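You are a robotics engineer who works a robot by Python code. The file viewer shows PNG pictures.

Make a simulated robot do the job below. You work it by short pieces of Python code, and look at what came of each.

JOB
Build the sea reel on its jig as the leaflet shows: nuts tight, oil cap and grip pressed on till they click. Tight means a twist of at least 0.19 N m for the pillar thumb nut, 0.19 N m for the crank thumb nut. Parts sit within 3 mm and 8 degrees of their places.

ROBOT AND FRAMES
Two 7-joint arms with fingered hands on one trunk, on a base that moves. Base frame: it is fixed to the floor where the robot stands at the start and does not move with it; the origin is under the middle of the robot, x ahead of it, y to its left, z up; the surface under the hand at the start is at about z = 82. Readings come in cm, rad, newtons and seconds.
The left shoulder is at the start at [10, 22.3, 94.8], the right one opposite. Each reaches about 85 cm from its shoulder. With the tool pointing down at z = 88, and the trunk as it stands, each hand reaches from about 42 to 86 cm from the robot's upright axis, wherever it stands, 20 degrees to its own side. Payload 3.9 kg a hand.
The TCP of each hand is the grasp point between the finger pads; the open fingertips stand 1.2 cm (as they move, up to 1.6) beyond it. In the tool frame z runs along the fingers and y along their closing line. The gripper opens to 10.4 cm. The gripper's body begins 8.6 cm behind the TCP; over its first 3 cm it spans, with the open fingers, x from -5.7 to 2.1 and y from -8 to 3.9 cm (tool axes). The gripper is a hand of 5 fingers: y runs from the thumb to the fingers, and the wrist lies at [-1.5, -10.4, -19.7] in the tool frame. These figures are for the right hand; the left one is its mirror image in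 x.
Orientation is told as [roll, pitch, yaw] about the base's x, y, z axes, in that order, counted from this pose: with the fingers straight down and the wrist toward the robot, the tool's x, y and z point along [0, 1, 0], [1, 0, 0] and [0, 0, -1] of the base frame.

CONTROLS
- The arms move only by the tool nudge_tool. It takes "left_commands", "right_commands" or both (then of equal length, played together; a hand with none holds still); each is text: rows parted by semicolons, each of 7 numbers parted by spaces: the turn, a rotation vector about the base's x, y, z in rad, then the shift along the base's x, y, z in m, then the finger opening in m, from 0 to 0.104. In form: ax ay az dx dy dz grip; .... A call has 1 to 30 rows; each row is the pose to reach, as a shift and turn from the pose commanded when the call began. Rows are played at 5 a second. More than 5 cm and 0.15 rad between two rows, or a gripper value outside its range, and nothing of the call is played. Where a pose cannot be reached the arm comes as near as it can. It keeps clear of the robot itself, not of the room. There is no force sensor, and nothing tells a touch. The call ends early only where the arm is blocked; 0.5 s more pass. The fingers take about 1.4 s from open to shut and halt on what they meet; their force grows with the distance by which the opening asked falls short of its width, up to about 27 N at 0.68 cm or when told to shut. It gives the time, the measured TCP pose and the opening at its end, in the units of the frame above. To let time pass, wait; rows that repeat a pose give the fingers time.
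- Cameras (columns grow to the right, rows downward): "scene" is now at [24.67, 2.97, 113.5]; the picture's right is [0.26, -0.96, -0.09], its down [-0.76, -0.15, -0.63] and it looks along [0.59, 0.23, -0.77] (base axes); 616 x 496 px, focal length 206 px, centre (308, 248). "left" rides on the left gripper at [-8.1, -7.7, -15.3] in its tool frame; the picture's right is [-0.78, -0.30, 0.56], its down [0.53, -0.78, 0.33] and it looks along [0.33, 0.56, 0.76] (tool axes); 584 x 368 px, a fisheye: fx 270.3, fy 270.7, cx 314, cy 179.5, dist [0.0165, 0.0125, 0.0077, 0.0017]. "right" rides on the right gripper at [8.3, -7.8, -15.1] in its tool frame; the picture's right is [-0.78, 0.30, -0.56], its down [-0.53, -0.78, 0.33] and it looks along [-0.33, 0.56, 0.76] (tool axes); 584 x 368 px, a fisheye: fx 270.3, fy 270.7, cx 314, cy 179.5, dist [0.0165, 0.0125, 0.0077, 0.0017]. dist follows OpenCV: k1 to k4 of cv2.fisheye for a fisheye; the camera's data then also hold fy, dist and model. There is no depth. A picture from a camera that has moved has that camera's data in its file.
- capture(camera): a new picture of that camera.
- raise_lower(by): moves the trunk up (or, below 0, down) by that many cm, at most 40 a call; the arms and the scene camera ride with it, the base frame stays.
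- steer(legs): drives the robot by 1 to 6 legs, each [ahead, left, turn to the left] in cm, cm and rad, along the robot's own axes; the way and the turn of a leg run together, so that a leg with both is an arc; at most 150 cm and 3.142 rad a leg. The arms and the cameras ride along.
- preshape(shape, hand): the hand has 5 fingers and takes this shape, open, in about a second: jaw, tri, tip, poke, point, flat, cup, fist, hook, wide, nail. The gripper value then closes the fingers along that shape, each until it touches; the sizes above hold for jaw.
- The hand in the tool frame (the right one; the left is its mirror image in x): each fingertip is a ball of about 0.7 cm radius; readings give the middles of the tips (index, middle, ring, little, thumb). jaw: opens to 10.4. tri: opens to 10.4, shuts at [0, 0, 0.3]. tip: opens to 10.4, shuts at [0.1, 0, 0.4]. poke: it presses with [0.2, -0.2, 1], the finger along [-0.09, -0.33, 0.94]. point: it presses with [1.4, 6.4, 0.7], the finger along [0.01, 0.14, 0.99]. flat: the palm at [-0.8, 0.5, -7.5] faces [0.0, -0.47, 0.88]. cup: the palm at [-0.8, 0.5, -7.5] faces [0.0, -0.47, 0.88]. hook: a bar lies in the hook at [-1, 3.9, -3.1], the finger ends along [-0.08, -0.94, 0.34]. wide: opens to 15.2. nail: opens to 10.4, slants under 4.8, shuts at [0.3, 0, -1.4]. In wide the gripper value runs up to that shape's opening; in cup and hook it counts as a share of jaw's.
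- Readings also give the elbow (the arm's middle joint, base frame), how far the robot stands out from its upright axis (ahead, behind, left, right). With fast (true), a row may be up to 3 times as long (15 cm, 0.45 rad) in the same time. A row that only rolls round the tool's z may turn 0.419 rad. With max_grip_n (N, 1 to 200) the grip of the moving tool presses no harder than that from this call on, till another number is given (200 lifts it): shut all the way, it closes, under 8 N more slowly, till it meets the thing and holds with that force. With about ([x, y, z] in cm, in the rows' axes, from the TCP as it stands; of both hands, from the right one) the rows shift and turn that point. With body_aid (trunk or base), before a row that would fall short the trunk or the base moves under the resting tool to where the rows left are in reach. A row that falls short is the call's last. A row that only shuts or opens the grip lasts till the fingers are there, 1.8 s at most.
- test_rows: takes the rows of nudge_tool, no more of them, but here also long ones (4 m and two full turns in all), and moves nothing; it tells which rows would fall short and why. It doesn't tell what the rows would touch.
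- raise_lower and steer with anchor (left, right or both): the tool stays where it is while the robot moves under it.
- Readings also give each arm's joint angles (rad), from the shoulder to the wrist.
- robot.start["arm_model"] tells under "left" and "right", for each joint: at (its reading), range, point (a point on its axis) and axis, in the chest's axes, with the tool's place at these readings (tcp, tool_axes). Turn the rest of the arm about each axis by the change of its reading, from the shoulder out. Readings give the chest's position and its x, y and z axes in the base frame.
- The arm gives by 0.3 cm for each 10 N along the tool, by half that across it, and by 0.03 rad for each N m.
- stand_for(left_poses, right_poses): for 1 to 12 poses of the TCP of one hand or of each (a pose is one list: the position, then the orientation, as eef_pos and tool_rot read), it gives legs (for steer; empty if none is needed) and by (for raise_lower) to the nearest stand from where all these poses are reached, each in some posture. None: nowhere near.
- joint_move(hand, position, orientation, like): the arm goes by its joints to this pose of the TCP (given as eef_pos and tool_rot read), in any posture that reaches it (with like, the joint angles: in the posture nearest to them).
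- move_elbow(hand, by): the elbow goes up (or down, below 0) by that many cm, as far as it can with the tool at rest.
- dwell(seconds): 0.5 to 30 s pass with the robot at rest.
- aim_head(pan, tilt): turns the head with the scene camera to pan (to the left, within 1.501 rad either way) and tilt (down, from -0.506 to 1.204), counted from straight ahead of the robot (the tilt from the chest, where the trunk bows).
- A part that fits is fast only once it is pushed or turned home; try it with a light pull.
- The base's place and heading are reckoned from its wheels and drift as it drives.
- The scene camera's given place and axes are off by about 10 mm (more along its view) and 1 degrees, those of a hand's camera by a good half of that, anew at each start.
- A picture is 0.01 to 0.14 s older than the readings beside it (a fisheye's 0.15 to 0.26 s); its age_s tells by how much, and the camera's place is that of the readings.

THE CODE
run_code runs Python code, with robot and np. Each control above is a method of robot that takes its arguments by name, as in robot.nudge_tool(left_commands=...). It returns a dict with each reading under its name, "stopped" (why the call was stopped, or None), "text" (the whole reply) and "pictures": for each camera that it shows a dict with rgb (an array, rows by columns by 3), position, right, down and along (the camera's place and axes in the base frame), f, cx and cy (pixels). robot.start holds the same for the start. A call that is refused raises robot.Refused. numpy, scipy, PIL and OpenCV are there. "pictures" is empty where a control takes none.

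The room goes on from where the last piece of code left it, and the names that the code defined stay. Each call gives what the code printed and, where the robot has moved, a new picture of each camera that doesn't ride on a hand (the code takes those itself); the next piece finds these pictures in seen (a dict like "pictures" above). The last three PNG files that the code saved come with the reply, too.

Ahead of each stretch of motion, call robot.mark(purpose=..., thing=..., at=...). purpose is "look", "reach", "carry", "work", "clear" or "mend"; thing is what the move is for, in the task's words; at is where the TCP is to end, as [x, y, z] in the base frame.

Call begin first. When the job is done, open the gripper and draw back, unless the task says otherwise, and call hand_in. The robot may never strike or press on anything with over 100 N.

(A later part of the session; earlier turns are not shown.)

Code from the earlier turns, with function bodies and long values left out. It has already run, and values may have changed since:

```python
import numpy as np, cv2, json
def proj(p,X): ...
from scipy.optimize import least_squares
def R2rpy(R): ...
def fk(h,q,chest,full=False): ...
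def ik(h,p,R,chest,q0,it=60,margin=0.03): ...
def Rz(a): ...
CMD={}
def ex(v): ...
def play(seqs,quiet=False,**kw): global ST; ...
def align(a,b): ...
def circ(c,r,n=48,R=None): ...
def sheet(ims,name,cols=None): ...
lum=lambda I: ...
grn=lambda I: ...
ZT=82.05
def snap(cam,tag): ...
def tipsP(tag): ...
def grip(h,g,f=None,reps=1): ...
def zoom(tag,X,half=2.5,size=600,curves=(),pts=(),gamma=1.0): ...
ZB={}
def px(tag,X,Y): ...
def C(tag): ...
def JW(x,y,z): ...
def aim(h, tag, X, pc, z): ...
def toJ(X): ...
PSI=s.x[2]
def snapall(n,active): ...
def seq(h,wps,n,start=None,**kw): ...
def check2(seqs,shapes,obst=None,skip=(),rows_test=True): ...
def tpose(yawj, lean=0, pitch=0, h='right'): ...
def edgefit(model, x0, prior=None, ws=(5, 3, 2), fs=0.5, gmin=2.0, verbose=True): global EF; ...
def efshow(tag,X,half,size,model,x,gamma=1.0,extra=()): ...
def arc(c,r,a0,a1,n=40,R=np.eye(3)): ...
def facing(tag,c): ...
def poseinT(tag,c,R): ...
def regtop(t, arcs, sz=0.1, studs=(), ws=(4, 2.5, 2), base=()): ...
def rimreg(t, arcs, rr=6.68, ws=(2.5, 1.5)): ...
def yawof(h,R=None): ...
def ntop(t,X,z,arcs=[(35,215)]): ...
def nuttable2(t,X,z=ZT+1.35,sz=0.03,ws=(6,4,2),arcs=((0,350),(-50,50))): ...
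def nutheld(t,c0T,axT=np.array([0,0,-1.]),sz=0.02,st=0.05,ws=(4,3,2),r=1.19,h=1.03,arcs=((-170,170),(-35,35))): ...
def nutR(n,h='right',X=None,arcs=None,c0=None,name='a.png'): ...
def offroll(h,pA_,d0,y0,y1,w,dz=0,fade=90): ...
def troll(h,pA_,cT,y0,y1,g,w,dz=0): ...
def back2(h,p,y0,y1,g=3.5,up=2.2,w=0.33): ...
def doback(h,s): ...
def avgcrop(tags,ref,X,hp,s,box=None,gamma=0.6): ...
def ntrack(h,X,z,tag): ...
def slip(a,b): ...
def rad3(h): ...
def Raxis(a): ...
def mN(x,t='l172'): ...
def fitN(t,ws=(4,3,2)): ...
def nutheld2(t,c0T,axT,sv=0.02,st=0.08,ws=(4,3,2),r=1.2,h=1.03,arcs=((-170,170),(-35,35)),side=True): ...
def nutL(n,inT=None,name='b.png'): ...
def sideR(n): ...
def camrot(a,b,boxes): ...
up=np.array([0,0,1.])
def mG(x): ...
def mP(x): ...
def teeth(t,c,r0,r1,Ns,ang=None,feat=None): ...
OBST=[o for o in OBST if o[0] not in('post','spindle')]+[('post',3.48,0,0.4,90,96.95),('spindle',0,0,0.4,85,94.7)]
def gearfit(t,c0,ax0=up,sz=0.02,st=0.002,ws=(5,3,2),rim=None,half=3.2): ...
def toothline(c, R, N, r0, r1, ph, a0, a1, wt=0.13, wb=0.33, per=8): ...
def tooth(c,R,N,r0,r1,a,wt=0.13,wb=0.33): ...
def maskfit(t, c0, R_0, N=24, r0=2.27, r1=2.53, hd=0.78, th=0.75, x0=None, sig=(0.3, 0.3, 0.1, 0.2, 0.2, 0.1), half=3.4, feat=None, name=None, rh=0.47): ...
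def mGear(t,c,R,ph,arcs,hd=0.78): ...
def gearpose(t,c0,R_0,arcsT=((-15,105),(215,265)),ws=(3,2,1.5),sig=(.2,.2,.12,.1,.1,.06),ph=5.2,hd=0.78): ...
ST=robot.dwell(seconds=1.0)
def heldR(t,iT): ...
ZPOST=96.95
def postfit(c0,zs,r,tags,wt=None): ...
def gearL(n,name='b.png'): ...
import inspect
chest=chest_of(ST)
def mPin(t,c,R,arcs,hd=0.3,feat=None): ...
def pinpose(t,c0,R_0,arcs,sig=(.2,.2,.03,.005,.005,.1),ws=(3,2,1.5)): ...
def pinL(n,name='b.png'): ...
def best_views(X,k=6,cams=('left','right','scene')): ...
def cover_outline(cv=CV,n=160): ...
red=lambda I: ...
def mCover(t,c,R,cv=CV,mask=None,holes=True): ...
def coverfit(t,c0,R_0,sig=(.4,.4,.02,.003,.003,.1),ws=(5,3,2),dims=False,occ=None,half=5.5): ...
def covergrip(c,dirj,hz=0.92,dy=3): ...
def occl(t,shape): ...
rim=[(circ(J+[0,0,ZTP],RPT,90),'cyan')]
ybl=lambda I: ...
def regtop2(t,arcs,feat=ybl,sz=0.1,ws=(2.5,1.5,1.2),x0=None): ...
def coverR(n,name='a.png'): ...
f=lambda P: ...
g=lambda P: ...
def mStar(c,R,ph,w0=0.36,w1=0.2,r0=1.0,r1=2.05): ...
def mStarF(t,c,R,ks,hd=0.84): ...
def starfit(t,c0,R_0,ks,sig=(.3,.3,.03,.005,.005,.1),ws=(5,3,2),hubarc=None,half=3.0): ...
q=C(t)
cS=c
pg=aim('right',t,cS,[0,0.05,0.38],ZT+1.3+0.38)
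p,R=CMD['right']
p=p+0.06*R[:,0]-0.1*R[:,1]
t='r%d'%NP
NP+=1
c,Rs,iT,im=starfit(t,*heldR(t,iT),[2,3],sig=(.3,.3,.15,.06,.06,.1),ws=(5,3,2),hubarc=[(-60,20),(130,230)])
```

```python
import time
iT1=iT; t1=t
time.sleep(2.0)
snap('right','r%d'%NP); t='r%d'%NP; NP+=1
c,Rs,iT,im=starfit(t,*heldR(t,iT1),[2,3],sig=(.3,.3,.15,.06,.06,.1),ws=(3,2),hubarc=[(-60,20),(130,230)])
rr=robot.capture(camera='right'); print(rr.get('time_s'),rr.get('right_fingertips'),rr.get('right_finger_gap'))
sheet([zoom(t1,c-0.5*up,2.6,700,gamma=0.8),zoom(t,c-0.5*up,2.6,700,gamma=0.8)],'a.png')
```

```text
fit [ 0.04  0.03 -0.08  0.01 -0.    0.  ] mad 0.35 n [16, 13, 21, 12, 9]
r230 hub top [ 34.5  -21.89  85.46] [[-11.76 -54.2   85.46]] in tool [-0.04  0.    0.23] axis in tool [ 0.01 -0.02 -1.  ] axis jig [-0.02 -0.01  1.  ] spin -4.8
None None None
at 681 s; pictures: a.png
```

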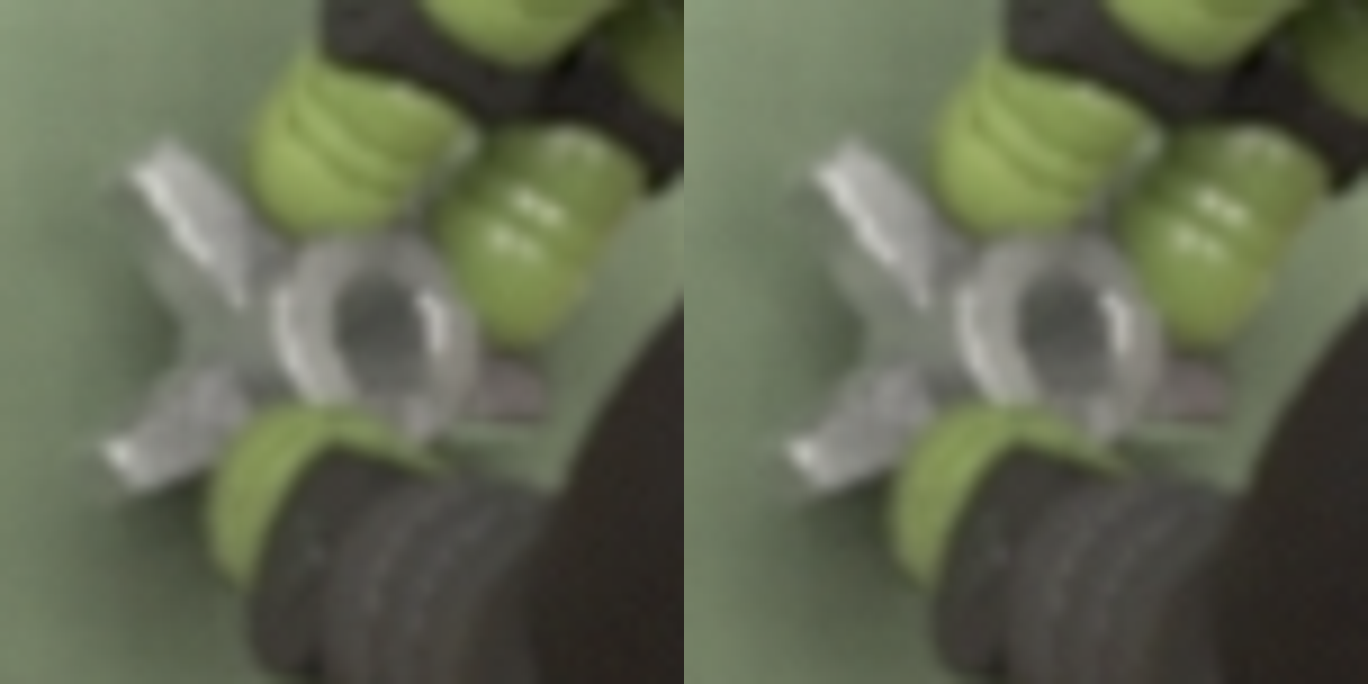

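```python
c_,R_,iTa,im=starfit('r228',np.array([34.33,-21.81,83.72]),Rz(PSI+np.radians(-5.3)),[2,3],sig=(.5,.5,.5,.003,.003,.1),ws=(3,2,1.5),hubarc=[(-60,20),(130,230)])
c_,R_,iTb,im=starfit('r229',*heldR('r229',iT1),[2,3],sig=(.5,.5,.5,.003,.003,.1),ws=(3,2,1.5),hubarc=[(-60,20),(130,230)])
print(iTa[0],iTb[0])
```

```text
fit [ 0.05  0.06 -0.12  0.   -0.    0.01] mad 0.45 n [16, 16, 20, 12, 12]
r228 hub top [ 34.38 -21.75  83.6 ] [[-11.84 -54.04  83.6 ]] in tool [ 0.08 -0.05  0.13] axis in tool [-0. -0. -1.] axis jig [-0. -0.  1.] spin -4.8
fit [ 0.06  0.04 -0.1   0.   -0.    0.  ] mad 0.34 n [16, 13, 21, 12, 11]
r229 hub top [ 34.51 -21.88  85.43] [[-11.74 -54.19  85.43]] in tool [-0.06  0.02  0.26] axis in tool [ 0.01 -0.01 -1.  ] axis jig [-0.02 -0.    1.  ] spin -4.9
[ 0.08 -0.05  0.13] [-0.06  0.02  0.26]
at 681 s; pictures: none, as the robot has not moved
```

```python
inS=(np.array([0.0,-0.03,0.14]),iT1[1])
p,R=CMD['right']
Rst=Rz(PSI+np.radians(-17)); Rh=Rst@inS[1].T; print(yawof(Rh) if False else R2rpy(Rh))
XPw=JW(3.44,0.05,0)
ph_=XPw+[0,0,ZPOST+0.55+1.69]-Rh@inS[0]
s=seq('right',[(p+[0.5,3,3],None,0),(np.array([37,8,94.5]),tpose(61,0),0),(ph_+[-0.7,-7,1.6],Rh,0),(ph_+[0,-1,1.2],Rh,0),(ph_,Rh,0)],None,v=3.3,w=0.125,blend=3.0)
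check2({'right':s},{'left':('nail',2.3,False),'right':('tri',1.4,True)})
q=ST['right_joint angles']
for r_ in s[::3]+[s[-1],(ph_-[0,0,3.9],Rh)]:
    q,e=ik('right',r_[0],r_[1],chest,q,it=100); print(round(e,2),q,r_[0],fk('right',q,chest,True)[2][3])
```

```text
[0.01 0.01 1.13]
20 rows {'left': (99,), 'right': (1.51, 'post', 'ttip', 19), 'both': (8.8, 19)}
every row is in reach
0.0 [ 2.25  2.12 -1.79  1.88  2.02 -1.73 -1.27] [ 34.75 -20.46  87.31] [  5.12 -26.63  98.29]
0.0 [ 2.26  2.07 -1.76  2.15  2.06 -1.6  -0.94] [ 35.55 -11.67  90.38] [  6.58 -27.14  98.91]
0.0 [ 2.27  1.92 -1.77  2.37  2.04 -1.39 -0.59] [36.23 -2.44 92.31] [ 10.83 -28.25 101.18]
0.25 [ 2.33  1.62 -1.82  2.48  1.96 -1.18 -0.18] [36.93  6.78 94.28] [ 19.36 -28.26 106.27]
0.0 [ 2.37  1.22 -1.81  2.47  1.85 -1.01  0.26] [38.2  15.72 97.09] [ 29.01 -23.89 114.06]
0.0 [ 2.4   0.84 -1.77  2.32  1.79 -0.94  0.56] [ 39.57  24.59 100.07] [ 35.45 -15.69 120.86]
0.0 [ 2.37  0.53 -1.78  2.14  1.72 -0.88  0.72] [ 40.64  33.23 100.18] [ 39.07  -6.76 124.02]
0.0 [ 2.36  0.49 -1.79  2.13  1.69 -0.86  0.76] [40.67 34.13 99.33] [ 39.51  -5.71 123.98]
0.0 [ 2.31  0.48 -1.86  2.18  1.54 -0.8   0.85] [40.67 34.13 95.43] [ 40.48  -5.06 122.82]
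at 681 s; pictures: scene
```

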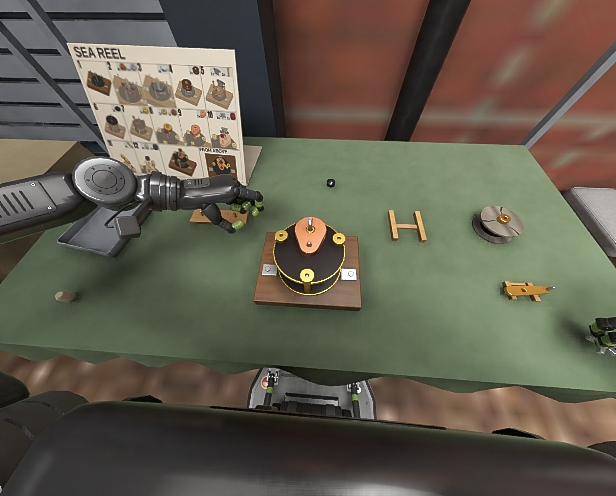

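```python
s=seq('right',[(p+[0.8,2.5,3.5],None,0),(np.array([40,6,94.5]),tpose(63,0),0),(ph_+[0,-7,1.6],Rh,0),(ph_+[0,-1,1.2],Rh,0),(ph_,Rh,0)],None,v=3.2,w=0.125,blend=3.0)
check2({'right':s},{'left':('nail',2.3,False),'right':('tri',1.4,True)})
robot.mark(purpose='carry',thing='star',at=list(map(float,ph_-[0,0,3.85])))
play({'right':s},max_grip_n=8)
snapall(NP,'right'); n=NP; NP+=1
tl,tr,ts='l%d'%n,'r%d'%n,'s%d'%n; print(ST['right_fingertips'])
sheet([zoom(tr,JW(2,0,94),9,800,curves=rim),zoom(tl,JW(3.4,0,96.5),4,700),zoom(ts,JW(3.4,0,96.5),4,600)],'b.png')
```

```text
20 rows {'left': (99,), 'right': (1.51, 'post', 'ttip', 19), 'both': (8.8, 19)}
every row is in reach
right t=686.1 pos [40.57 34.07 99.09] err [-0.1  -0.06 -0.24] rerr [ 0.01  0.09 -0.12] gap 1.36
[[0.92, 1.19, 0.43], [-0.92, 1.12, 0.34], [-2.48, -0.39, -6.52], [-3.66, -0.47, -7.09], [0.11, -1.41, 0.16]]
at 686 s; pictures: scene
```

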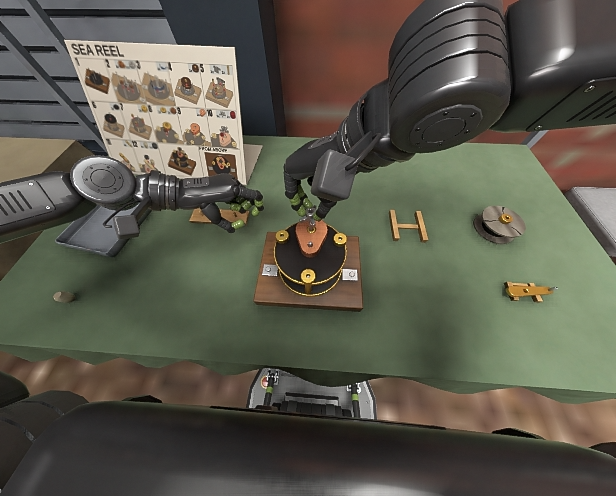

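View /workdir/runs/start0/b.png

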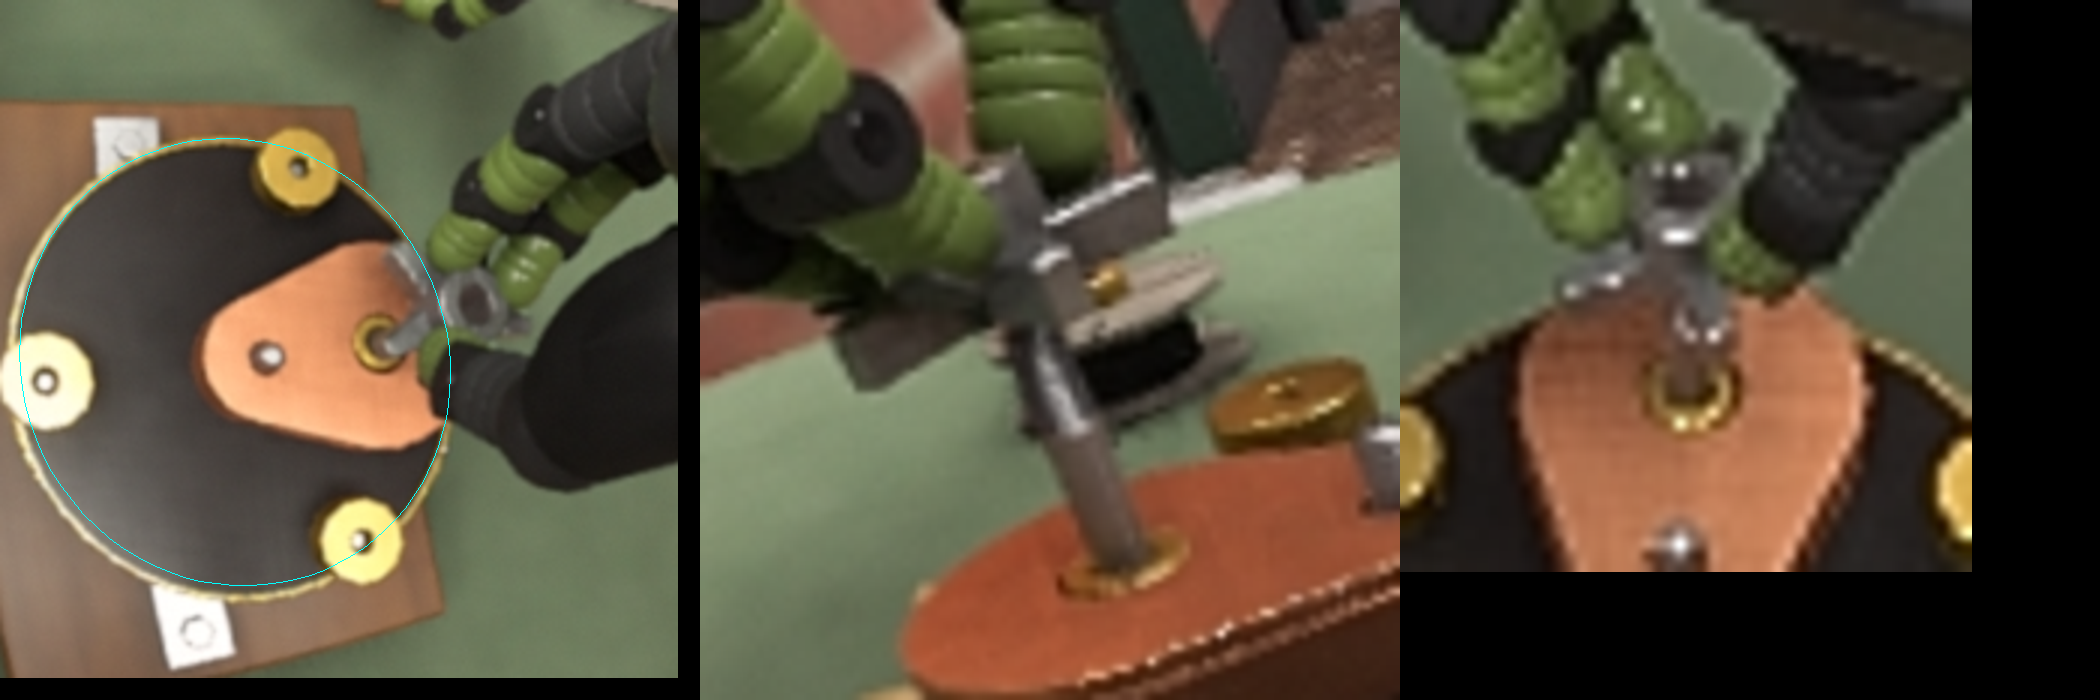

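```python
redc=lambda I:I[...,0].astype(float)
def starR(n,name='a.png',sig=(.1,.1,.02,.02,.02,.05)):
    tl,tr,ts='l%d'%n,'r%d'%n,'s%d'%n
    im0=regtop2(tr,[(90,162),(198,272),(-50,-30)],feat=redc,ws=(5,3,1.5)); regtop(tl,[(25,50),(90,165)]); rimreg(ts,[(90,165),(195,275),(305,335),(25,55)])
    c,R,iT,im=starfit(tr,*heldR(tr,inS),[2,3],sig=sig,ws=(2.5,1.5),hubarc=[(-60,20),(130,230)])
    b=c-1.69*R[:,2]; print('bottom',toJ(b))
    cv=[(circ(XPw+[0,0,ZPOST],0.3),'red'),(circ(XPw+[0,0,93.64],0.39),'red'),(circ(XPw+[0,0,95.6],0.39),'red'),(circ(c,0.9,30,R),'cyan'),(circ(b,0.47,30,R),'yellow')]+[(x,'cyan') for x in mStar(c-0.84*R[:,2],R,0,r1=2.15)]+[(x,'yellow') for x in mStar(b,R,0,r1=2.15)]
    sheet([im]+[zoom(t,b,3.2,750,curves=cv) for t in (tl,ts)],name); return c,R,iT
c,Rs,iT=starR(n)
```

```text
fit [ 0.12  0.23 -0.01] mad 0.10 n [28, 29, 8]
fit [ 0.01 -0.07 -0.02] mad 0.09 n [10, 30]
fit [0.04 0.   6.48] mad 0.12 n [25, 26, 6, 6]
fit [ 0.06 -0.03  0.    0.01 -0.01  0.01] mad 0.41 n [15, 13, 21, 12, 10]
r231 hub top [40.75 34.29 98.91] [[ 3.56  0.22 98.91]] in tool [-0.06 -0.03  0.14] axis in tool [ 0.02 -0.02 -1.  ] axis jig [-0.01 -0.01  1.  ] spin -16.6
bottom [[ 3.58  0.23 97.22]]
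at 686 s; pictures: none, as the robot has not moved
```

View /workdir/runs/start0/a.png

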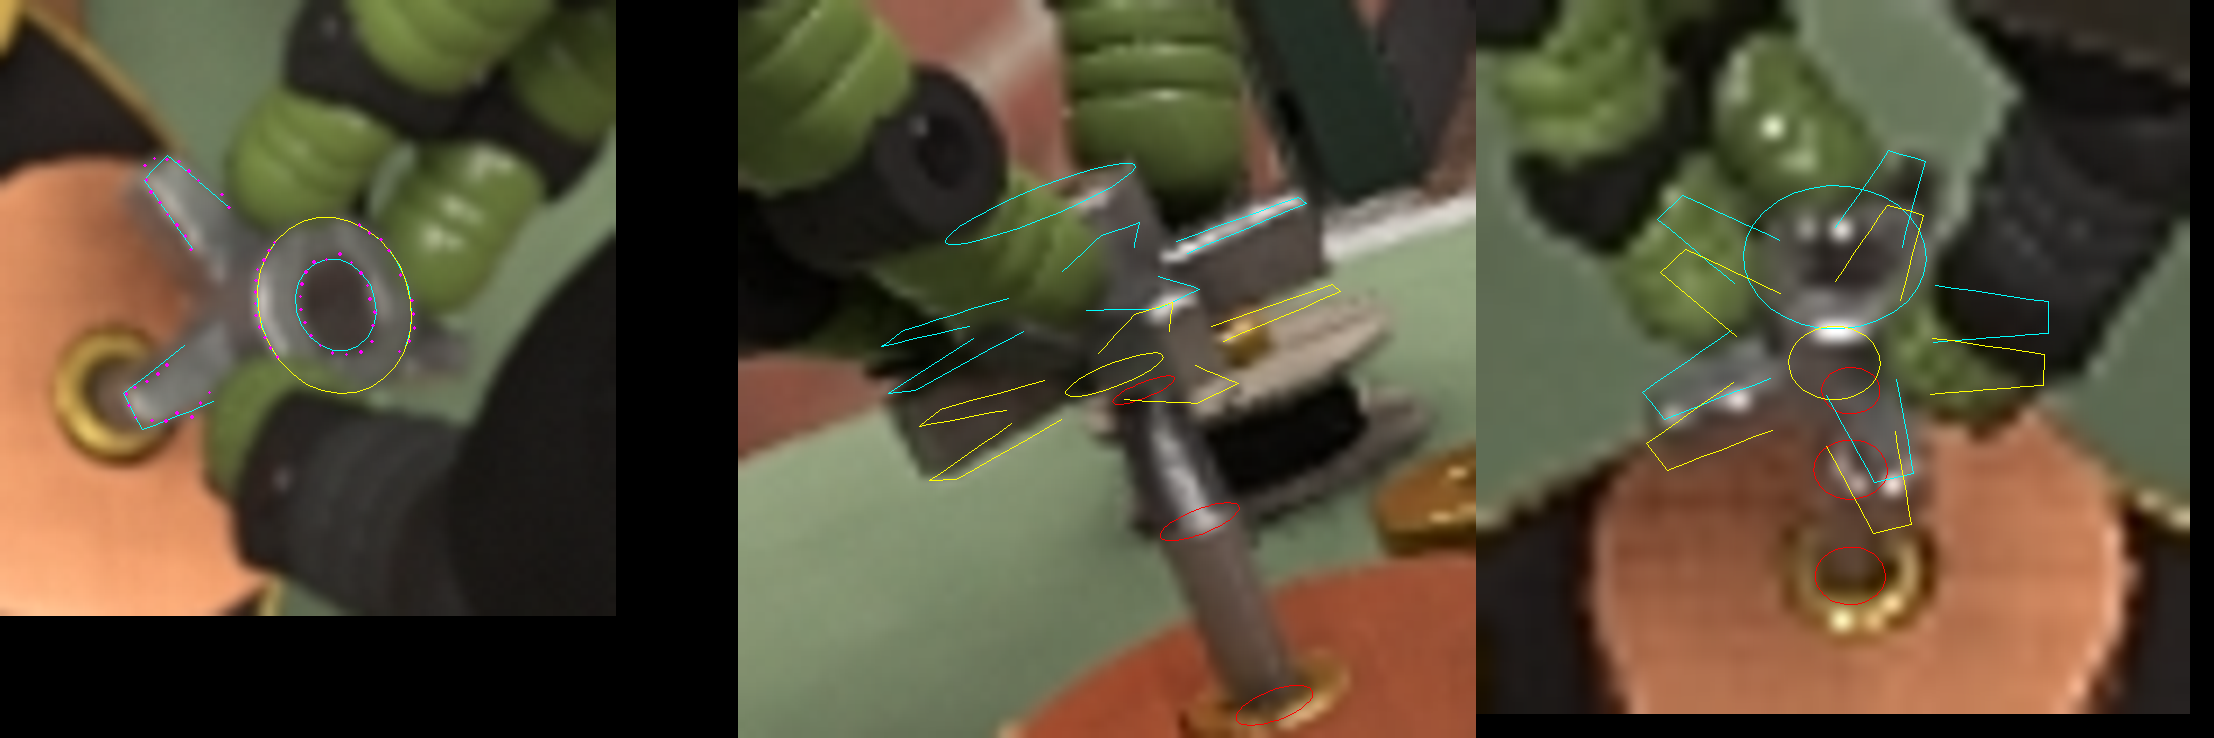

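```python
p,R=CMD['right']; d=Rz(PSI)@np.array([-0.12,-0.19,0])
play({'right':[(p+0.7*d,R,0.0),(p+d,R,0.0)]},max_grip_n=8)
snapall(NP,'right'); n=NP; NP+=1
c,Rs,iT=starR(n,'b.png')
```

```text
right t=686.8 pos [40.62 33.95 99.25] err [ 0.04  0.02 -0.08] rerr [-0.04 -0.01 -0.11] gap 1.36
fit [-0.07  0.08 -0.06] mad 0.15 n [28, 29, 8]
fit [ 0.03 -0.1  -0.01] mad 0.09 n [10, 30]
fit [ 0.03 -0.02  6.48] mad 0.15 n [25, 26, 6, 6]
fit [ 0.07 -0.04  0.    0.01 -0.01  0.01] mad 0.50 n [16, 14, 21, 12, 10]
r232 hub top [40.59 33.99 99.01] [[ 3.36 -0.06 99.01]] in tool [-0.08 -0.04  0.14] axis in tool [ 0.02 -0.02 -1.  ] axis jig [-0.02 -0.01  1.  ] spin -16.6
bottom [[ 3.39 -0.05 97.32]]
at 687 s; pictures: scene
```

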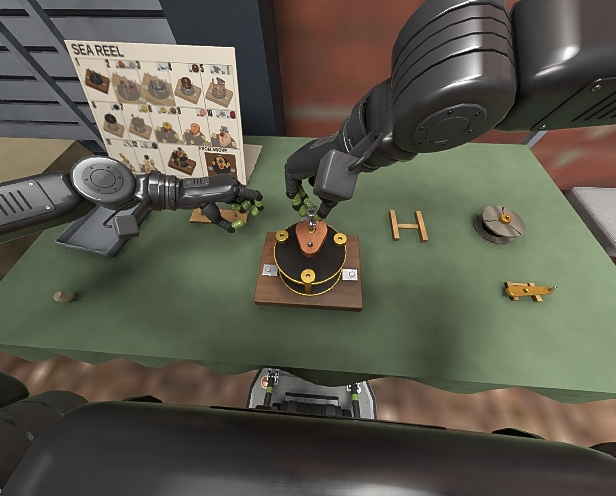

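View /workdir/runs/start0/b.png

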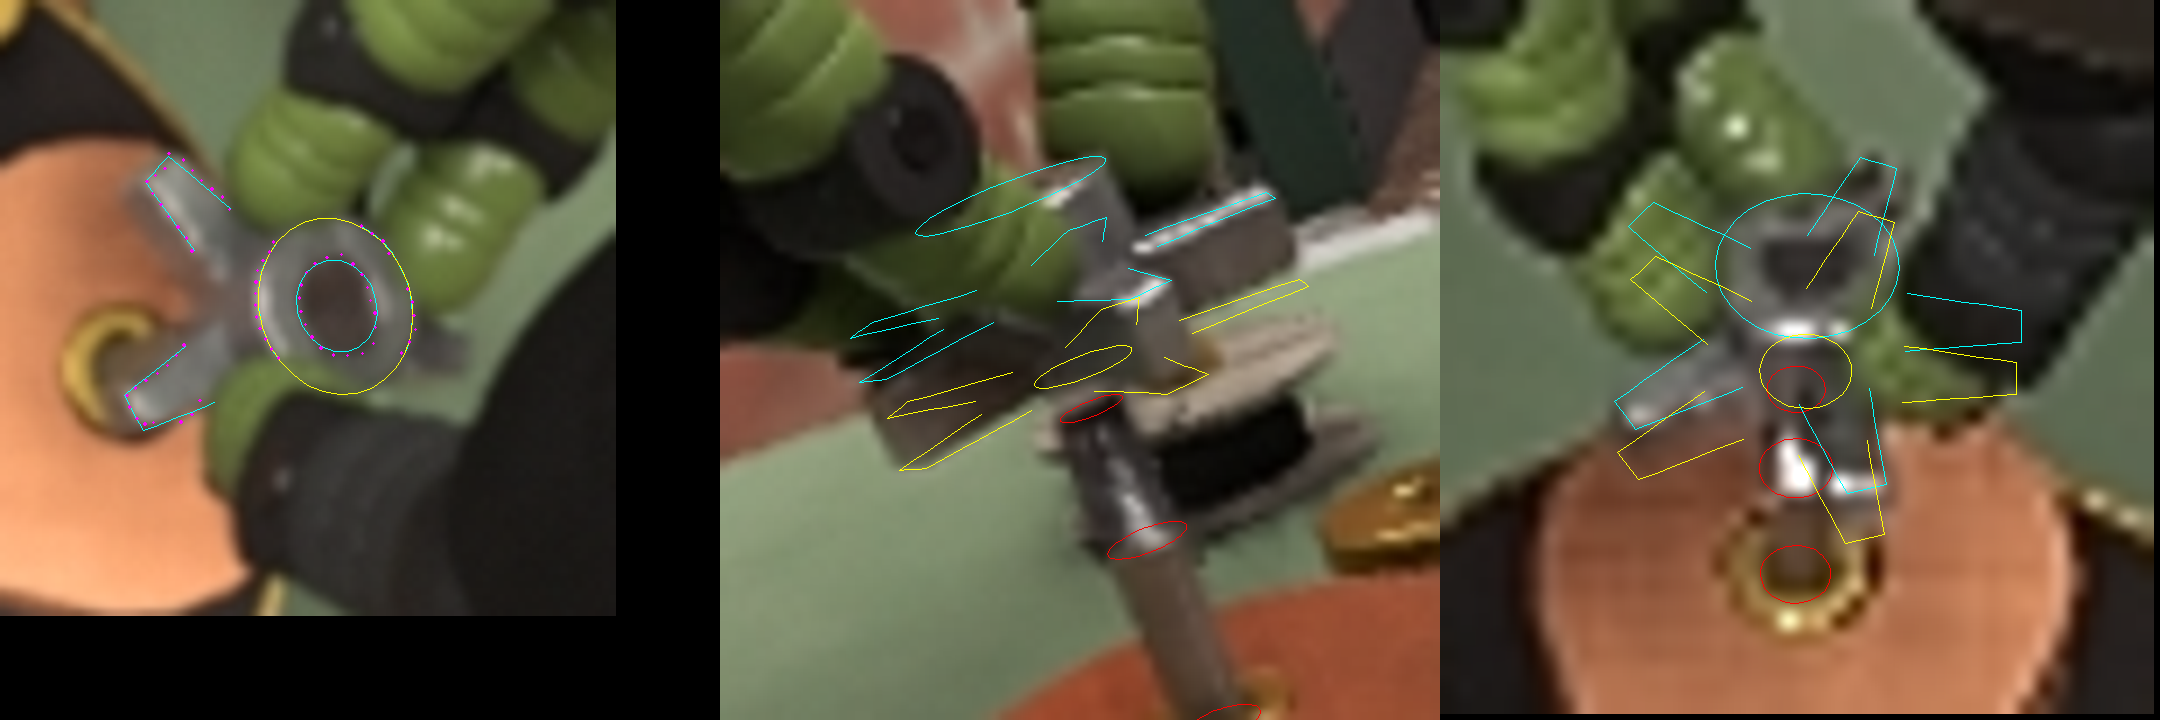

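```python
p,R=CMD['right']; d=Rz(PSI)@np.array([0.01,0.05,0])
play({'right':[(p+d+[0,0,-z],R,0.0) for z in (0.15,0.3,0.45,0.6,0.75,0.9)]},max_grip_n=8)
snapall(NP,'right'); n=NP; NP+=1
c,Rs,iT=starR(n,'a.png',sig=(.15,.15,.1,.05,.05,.05))
```

```text
right t=688.5 pos [40.49 33.95 98.8 ] err [-0.09 -0.03  0.37] rerr [ 0.22 -0.26  0.12] gap 1.33
fit [-0.05  0.02 -0.09] mad 0.12 n [28, 29, 8]
fit [ 0.02 -0.09  0.01] mad 0.09 n [10, 30]
fit [ 0.03 -0.01  6.48] mad 0.13 n [25, 26, 6, 6]
fit [ 0.09 -0.1   0.03 -0.01 -0.05  0.03] mad 0.46 n [16, 12, 21, 12, 8]
r233 hub top [40.54 33.95 98.53] [[ 3.3  -0.09 98.53]] in tool [-0.12 -0.08  0.11] axis in tool [ 0.06 -0.03 -1.  ] axis jig [-0.06  0.01  1.  ] spin -15.1
bottom [[ 3.4  -0.11 96.84]]
at 689 s; pictures: scene
```

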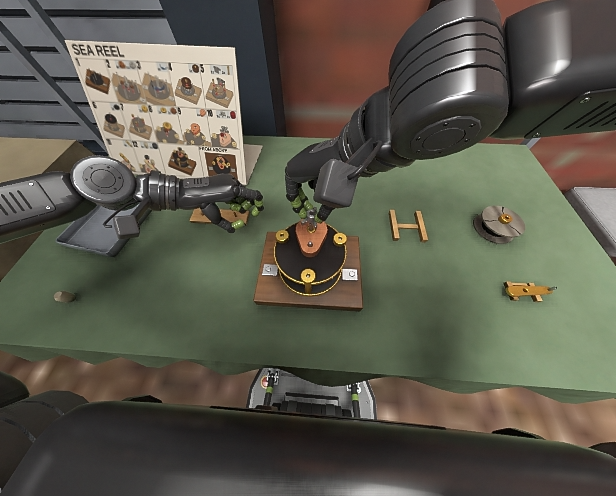

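View /workdir/runs/start0/a.png

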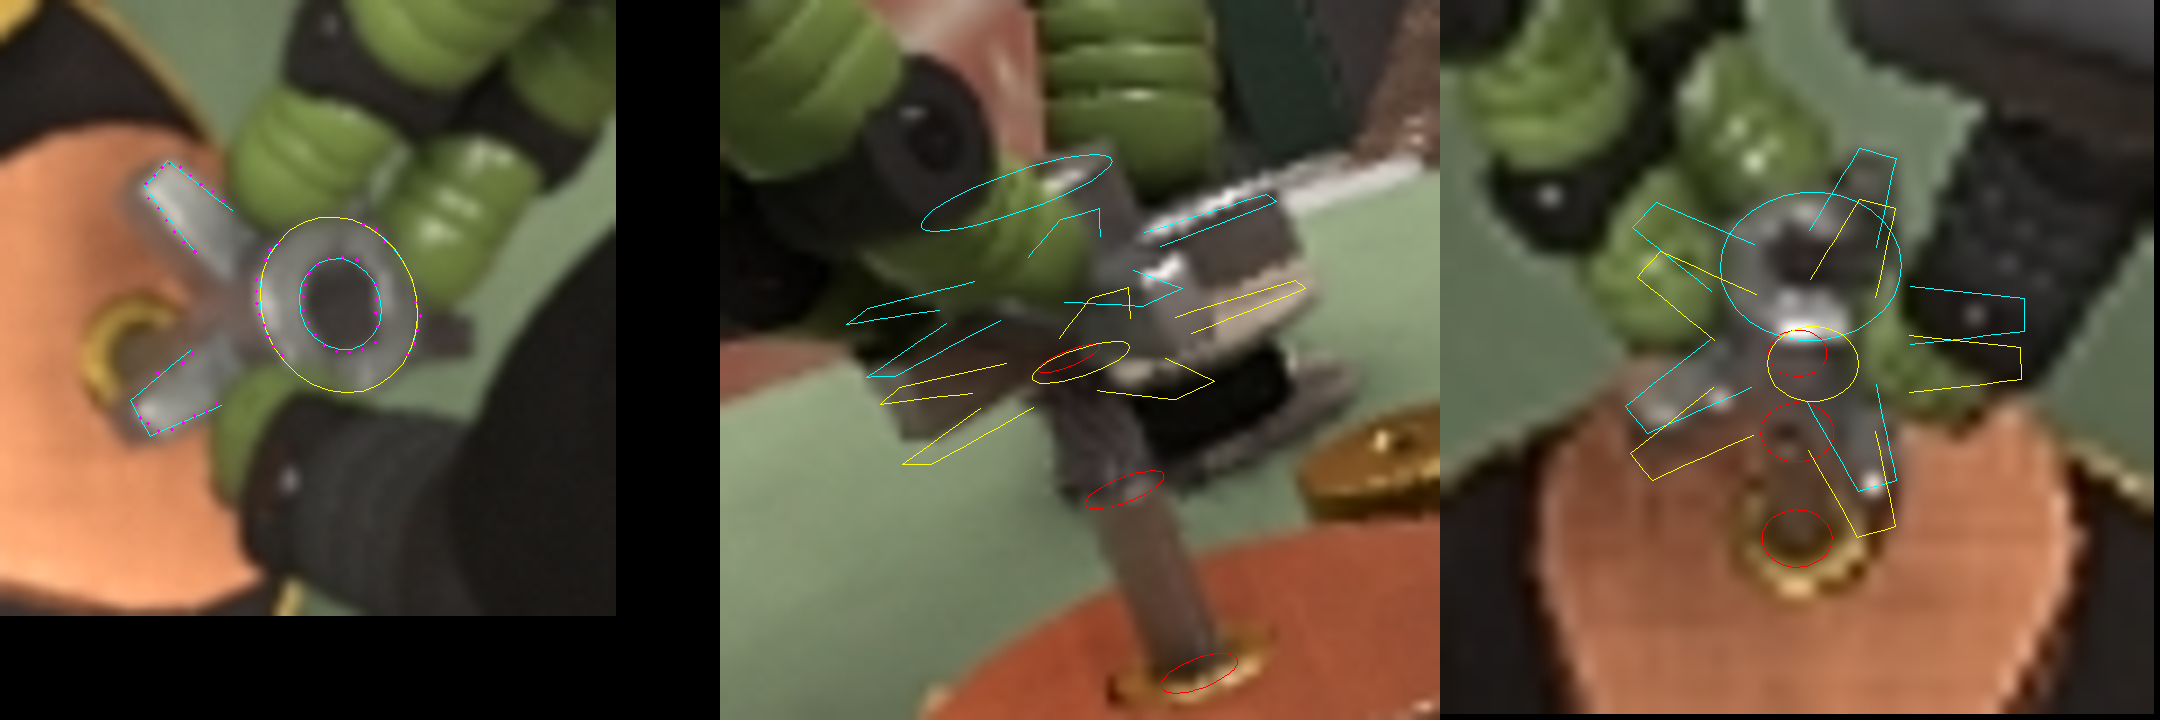

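```python
p,R=CMD['right']; d=Rz(PSI)@np.array([0.08,0.11,0])
robot.mark(purpose='mend',thing='star',at=list(map(float,p+d)))
play({'right':[(p+[0,0,0.42],R,0.0),(p+d+[0,0,0.48],R,0.0),(p+d+[0,0,0.4],R,0.0),(p+d+[0,0,0.25],R,0.0),(p+d+[0,0,0.1],R,0.0),(p+d+[0,0,-0.05],R,0.0)]},max_grip_n=8)
snapall(NP,'right'); n=NP; NP+=1
c,Rs,iT=starR(n,'b.png',sig=(.15,.15,.1,.05,.05,.05))
```

```text
right t=690.2 pos [40.64 34.15 98.41] err [-0.    0.05  0.03] rerr [-0.09  0.01  0.  ] gap 1.26
fit [-0.02  0.01 -0.08] mad 0.14 n [28, 29, 8]
fit [ 0.04 -0.1  -0.01] mad 0.09 n [10, 30]
fit [ 0.04 -0.01  6.48] mad 0.17 n [25, 26, 6, 6]
fit [ 0.1  -0.06 -0.03 -0.   -0.04  0.05] mad 0.44 n [16, 16, 20, 12, 10]
r234 hub top [40.67 34.07 98.08] [[ 3.44  0.01 98.08]] in tool [-0.11 -0.04  0.16] axis in tool [ 0.04 -0.03 -1.  ] axis jig [-0.04  0.01  1.  ] spin -14.2
bottom [[ 3.51 -0.   96.39]]
at 690 s; pictures: scene
```

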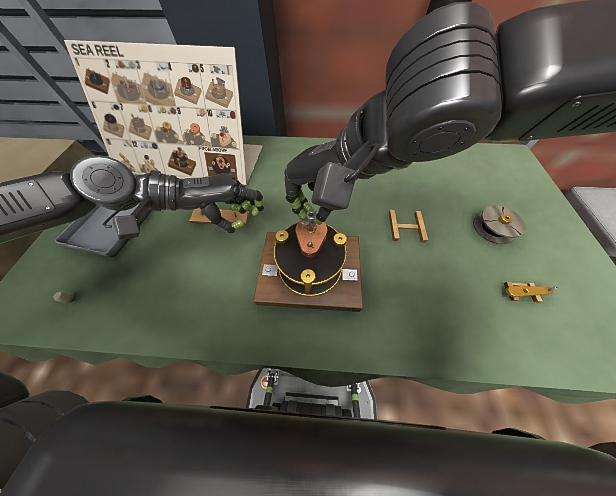

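```python
p,R=CMD['right']
robot.mark(purpose='carry',thing='star',at=list(map(float,p-[0,0,2.75])))
zs=(0.3,0.75,1.3,1.85,2.25,2.52,2.7)
play({'right':[(p+[0,0,-z],Rz(np.radians(-2.2*z/2.7))@R,0.0) for z in zs]},max_grip_n=8)
snapall(NP,'right'); n=NP; NP+=1
c,Rs,iT=starR(n,'a.png',sig=(.15,.15,.1,.05,.05,.05))
```

```text
right t=691.9 pos [40.52 34.09 95.65] err [-0.12 -0.01 -0.03] rerr [-0.19  0.2   0.31] gap 1.26
fit [-0.02 -0.01  0.  ] mad 0.14 n [28, 29, 6]
fit [ 0.03 -0.1  -0.  ] mad 0.07 n [10, 30]
fit [ 0.02 -0.01  6.49] mad 0.17 n [25, 26, 2, 6]
fit [ 0.07 -0.04  0.   -0.01 -0.06  0.03] mad 0.33 n [16, 15, 13, 12, 6]
r235 hub top [40.64 34.06 95.49] [[ 3.42  0.01 95.49]] in tool [-0.08 -0.04  0.14] axis in tool [ 0.07 -0.03 -1.  ] axis jig [-0.06  0.02  1.  ] spin -17.1
bottom [[ 3.51 -0.02 93.8 ]]
at 692 s; pictures: scene
```

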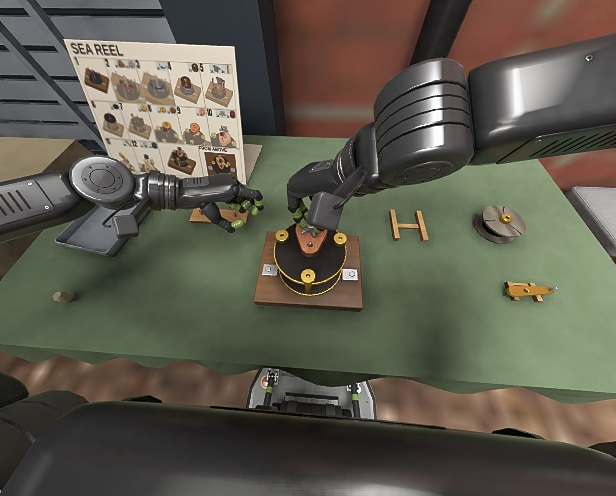

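View /workdir/runs/start0/a.png

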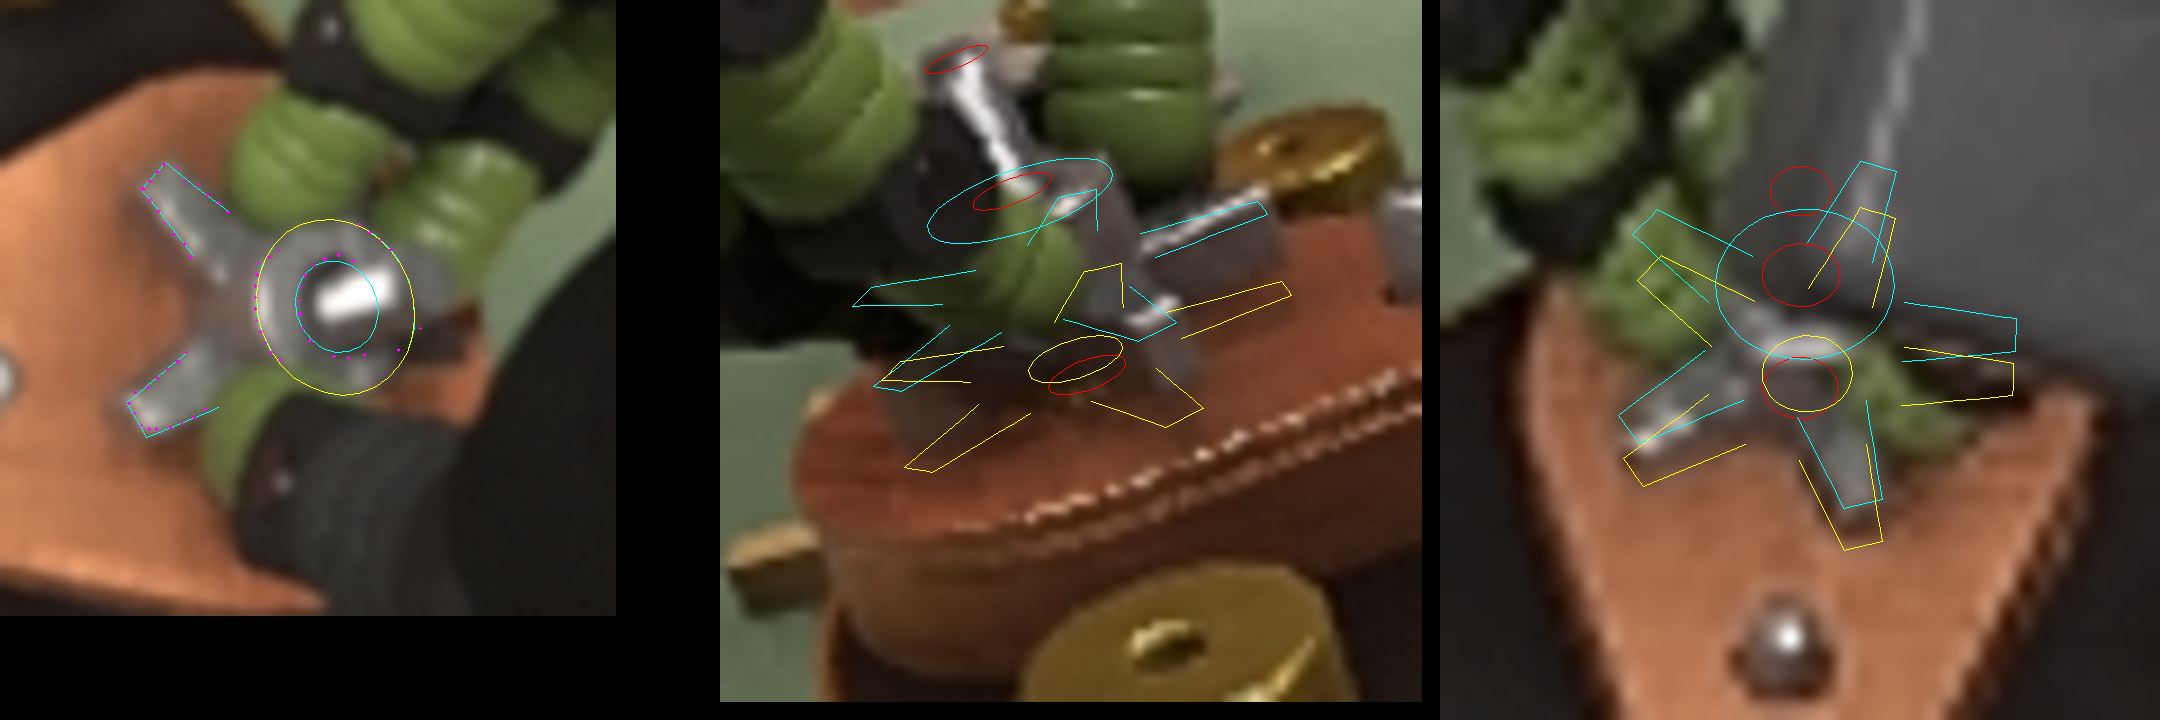

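```python
p,R=CMD['right']
play({'right':[(p+[0,0,-0.15],R,0.0)]},max_grip_n=8)
robot.mark(purpose='clear',thing='star',at=list(map(float,p+[0,0,3.2])))
grip('right',2.7)
play({'right':[(p+[0,0,z],R,2.7) for z in (0.8,2.0,3.2)]})
snapall(NP,'right'); n=NP; NP+=1
tl,tr='l%d'%n,'r%d'%n
regtop2(tr,[(90,162),(198,272),(-50,-30)],feat=redc,ws=(5,3,1.5))
c,Rs,_,im=starfit(tr,XPw+[0,0,95.33],Rz(PSI+np.radians(-17)),[1,2,3],sig=(.1,.1,.15,.01,.01,.1),ws=(3,2,1.5),hubarc=[(-60,60)])
sheet([im,zoom(tl,JW(2,0,94.5),4.5,800)],'b.png')
Xr=np.array([48.7,72.6,83.0]); bv=best_views(Xr,12); print(bv)
sheet([zoom(t,Xr,2.5,500) for _,t,_ in bv[:12:3]],'a.png')
```

```text
right t=692.6 pos [40.62 34.14 95.46] err [-0.02  0.04 -0.07] rerr [-0.09  0.15  0.31] gap 1.12
right t=694.2 pos [40.57 34.03 95.46] err [-0.07 -0.07 -0.07] rerr [-0.19  0.2   0.31] gap 2.61
tips [0.89, 2.11, 0.36] [-0.17, -2.25, 0.27]
right t=695.5 pos [40.62 34.17 98.86] err [-0.02  0.07 -0.02] rerr [-0.19  0.2   0.31] gap 2.61
fit [-0.   -0.15 -0.05] mad 0.12 n [28, 29, 5]
fit [-0.02 -0.06  0.01  0.   -0.01 -0.  ] mad 0.42 n [16, 16, 16, 15, 11]
r236 hub top [40.64 34.05 95.34] [[ 3.41 -0.01 95.34]] in tool [-0.1   0.06  3.36] axis in tool [ 0.02 -0.02 -1.  ] axis jig [-0.01 -0.    1.  ] spin -17.1
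[(14.3, 'l12', 62), (14.3, 'l13', 61), (15.9, 'l8', 66), (15.9, 'l9', 66), (16.9, 'l14', 66), (17.0, 'l11', 68), (18.6, 'l7', 70), (18.9, 'l10', 70), (28.6, 'l4', 73), (40.1, 'l144', 21), (41.1, 'l142', 26), (41.8, 'l145', 26)]
at 695 s; pictures: scene, b.png, a.png
```

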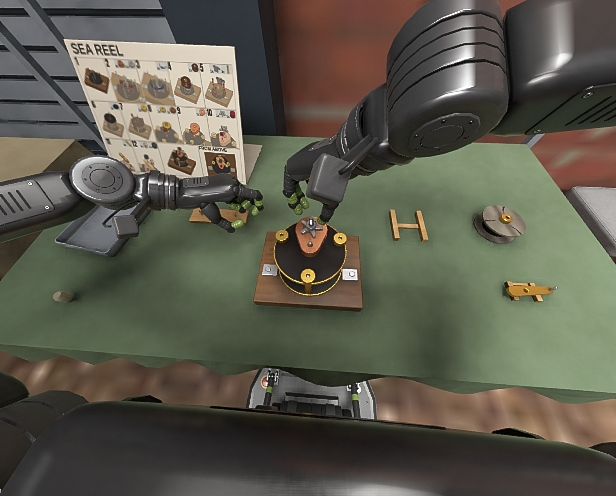

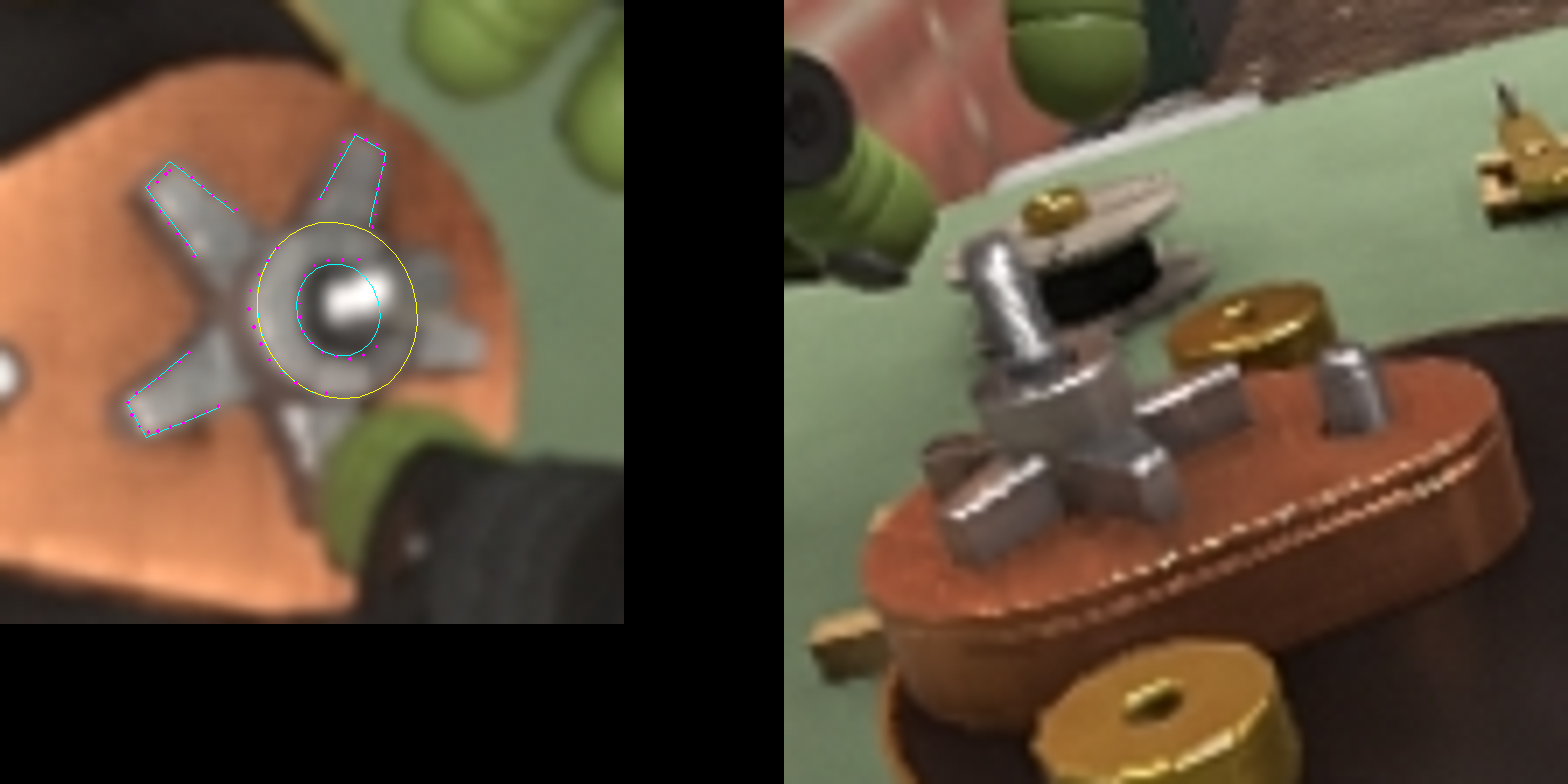

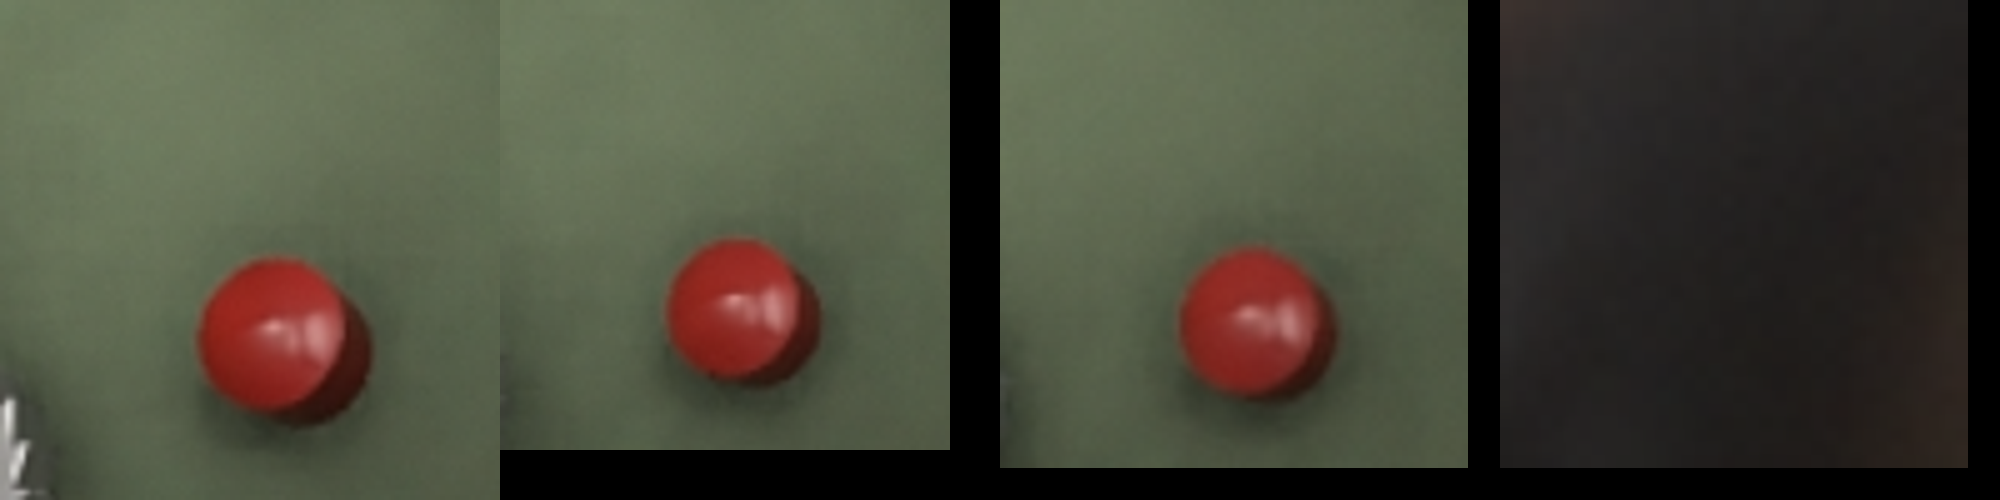

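```python
for k in range(5): OBST.append(('star',3.43+1.75*np.cos(np.radians(-17+72*k)),0.02+1.75*np.sin(np.radians(-17+72*k)),0.42,93.6,94.5))
OBST.append(('shub',3.43,0.02,0.92,93.6,95.35))
def mCap(t,b,ax,r,h,top_arc=(0,355),bot=(-70,70),feat=None):
    R=align(up,ax); a=facing(t,b)
    return [(t,arc(b+h*ax,r,a+top_arc[0],a+top_arc[1],36,R),feat,0),(t,arc(b,r,a+bot[0],a+bot[1],14,R),feat,0)]
ims=[]
for t in ('l12','l8','l7'):
    q=C(t); I=q['rgb'].astype(float); uv=proj(q,Xr)[0].astype(int); sub=(I[...,0]-I[...,1]>40); 
    yy,xx=np.nonzero(sub[uv[1]-40:uv[1]+40,uv[0]-40:uv[0]+40]); u0=np.array([xx.mean()+uv[0]-40,yy.mean()+uv[1]-40])
    x0=least_squares(lambda x:proj(q,np.r_[x,ZT+1.1])[0]-u0,Xr[:2]).x
    m=lambda x:mCap(t,np.r_[x[:2],ZT],up,x[2],x[3])
    x=edgefit(m,np.r_[x0,0.8,1.2],ws=(4,3,2),gmin=1); ims.append(efshow(t,np.r_[x[:2],82.7],1.6,500,m,x))
for t in ('l144','l142'):
    ims.append(zoom(t,np.r_[x[:2],82.7],2,400,curves=[(circ(np.r_[x[:2],ZT],x[2]),'cyan'),(circ(np.r_[x[:2],ZT+x[3]],x[2]),'cyan')]))
sheet(ims,'a.png')
```

```text
fit [48.65 73.56  0.79  1.03] mad 0.18 n [36, 14]
fit [48.81 73.52  0.78  1.02] mad 0.12 n [36, 12]
fit [48.77 73.59  0.79  1.05] mad 0.13 n [36, 12]
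at 695 s; pictures: none, as the robot has not moved
```

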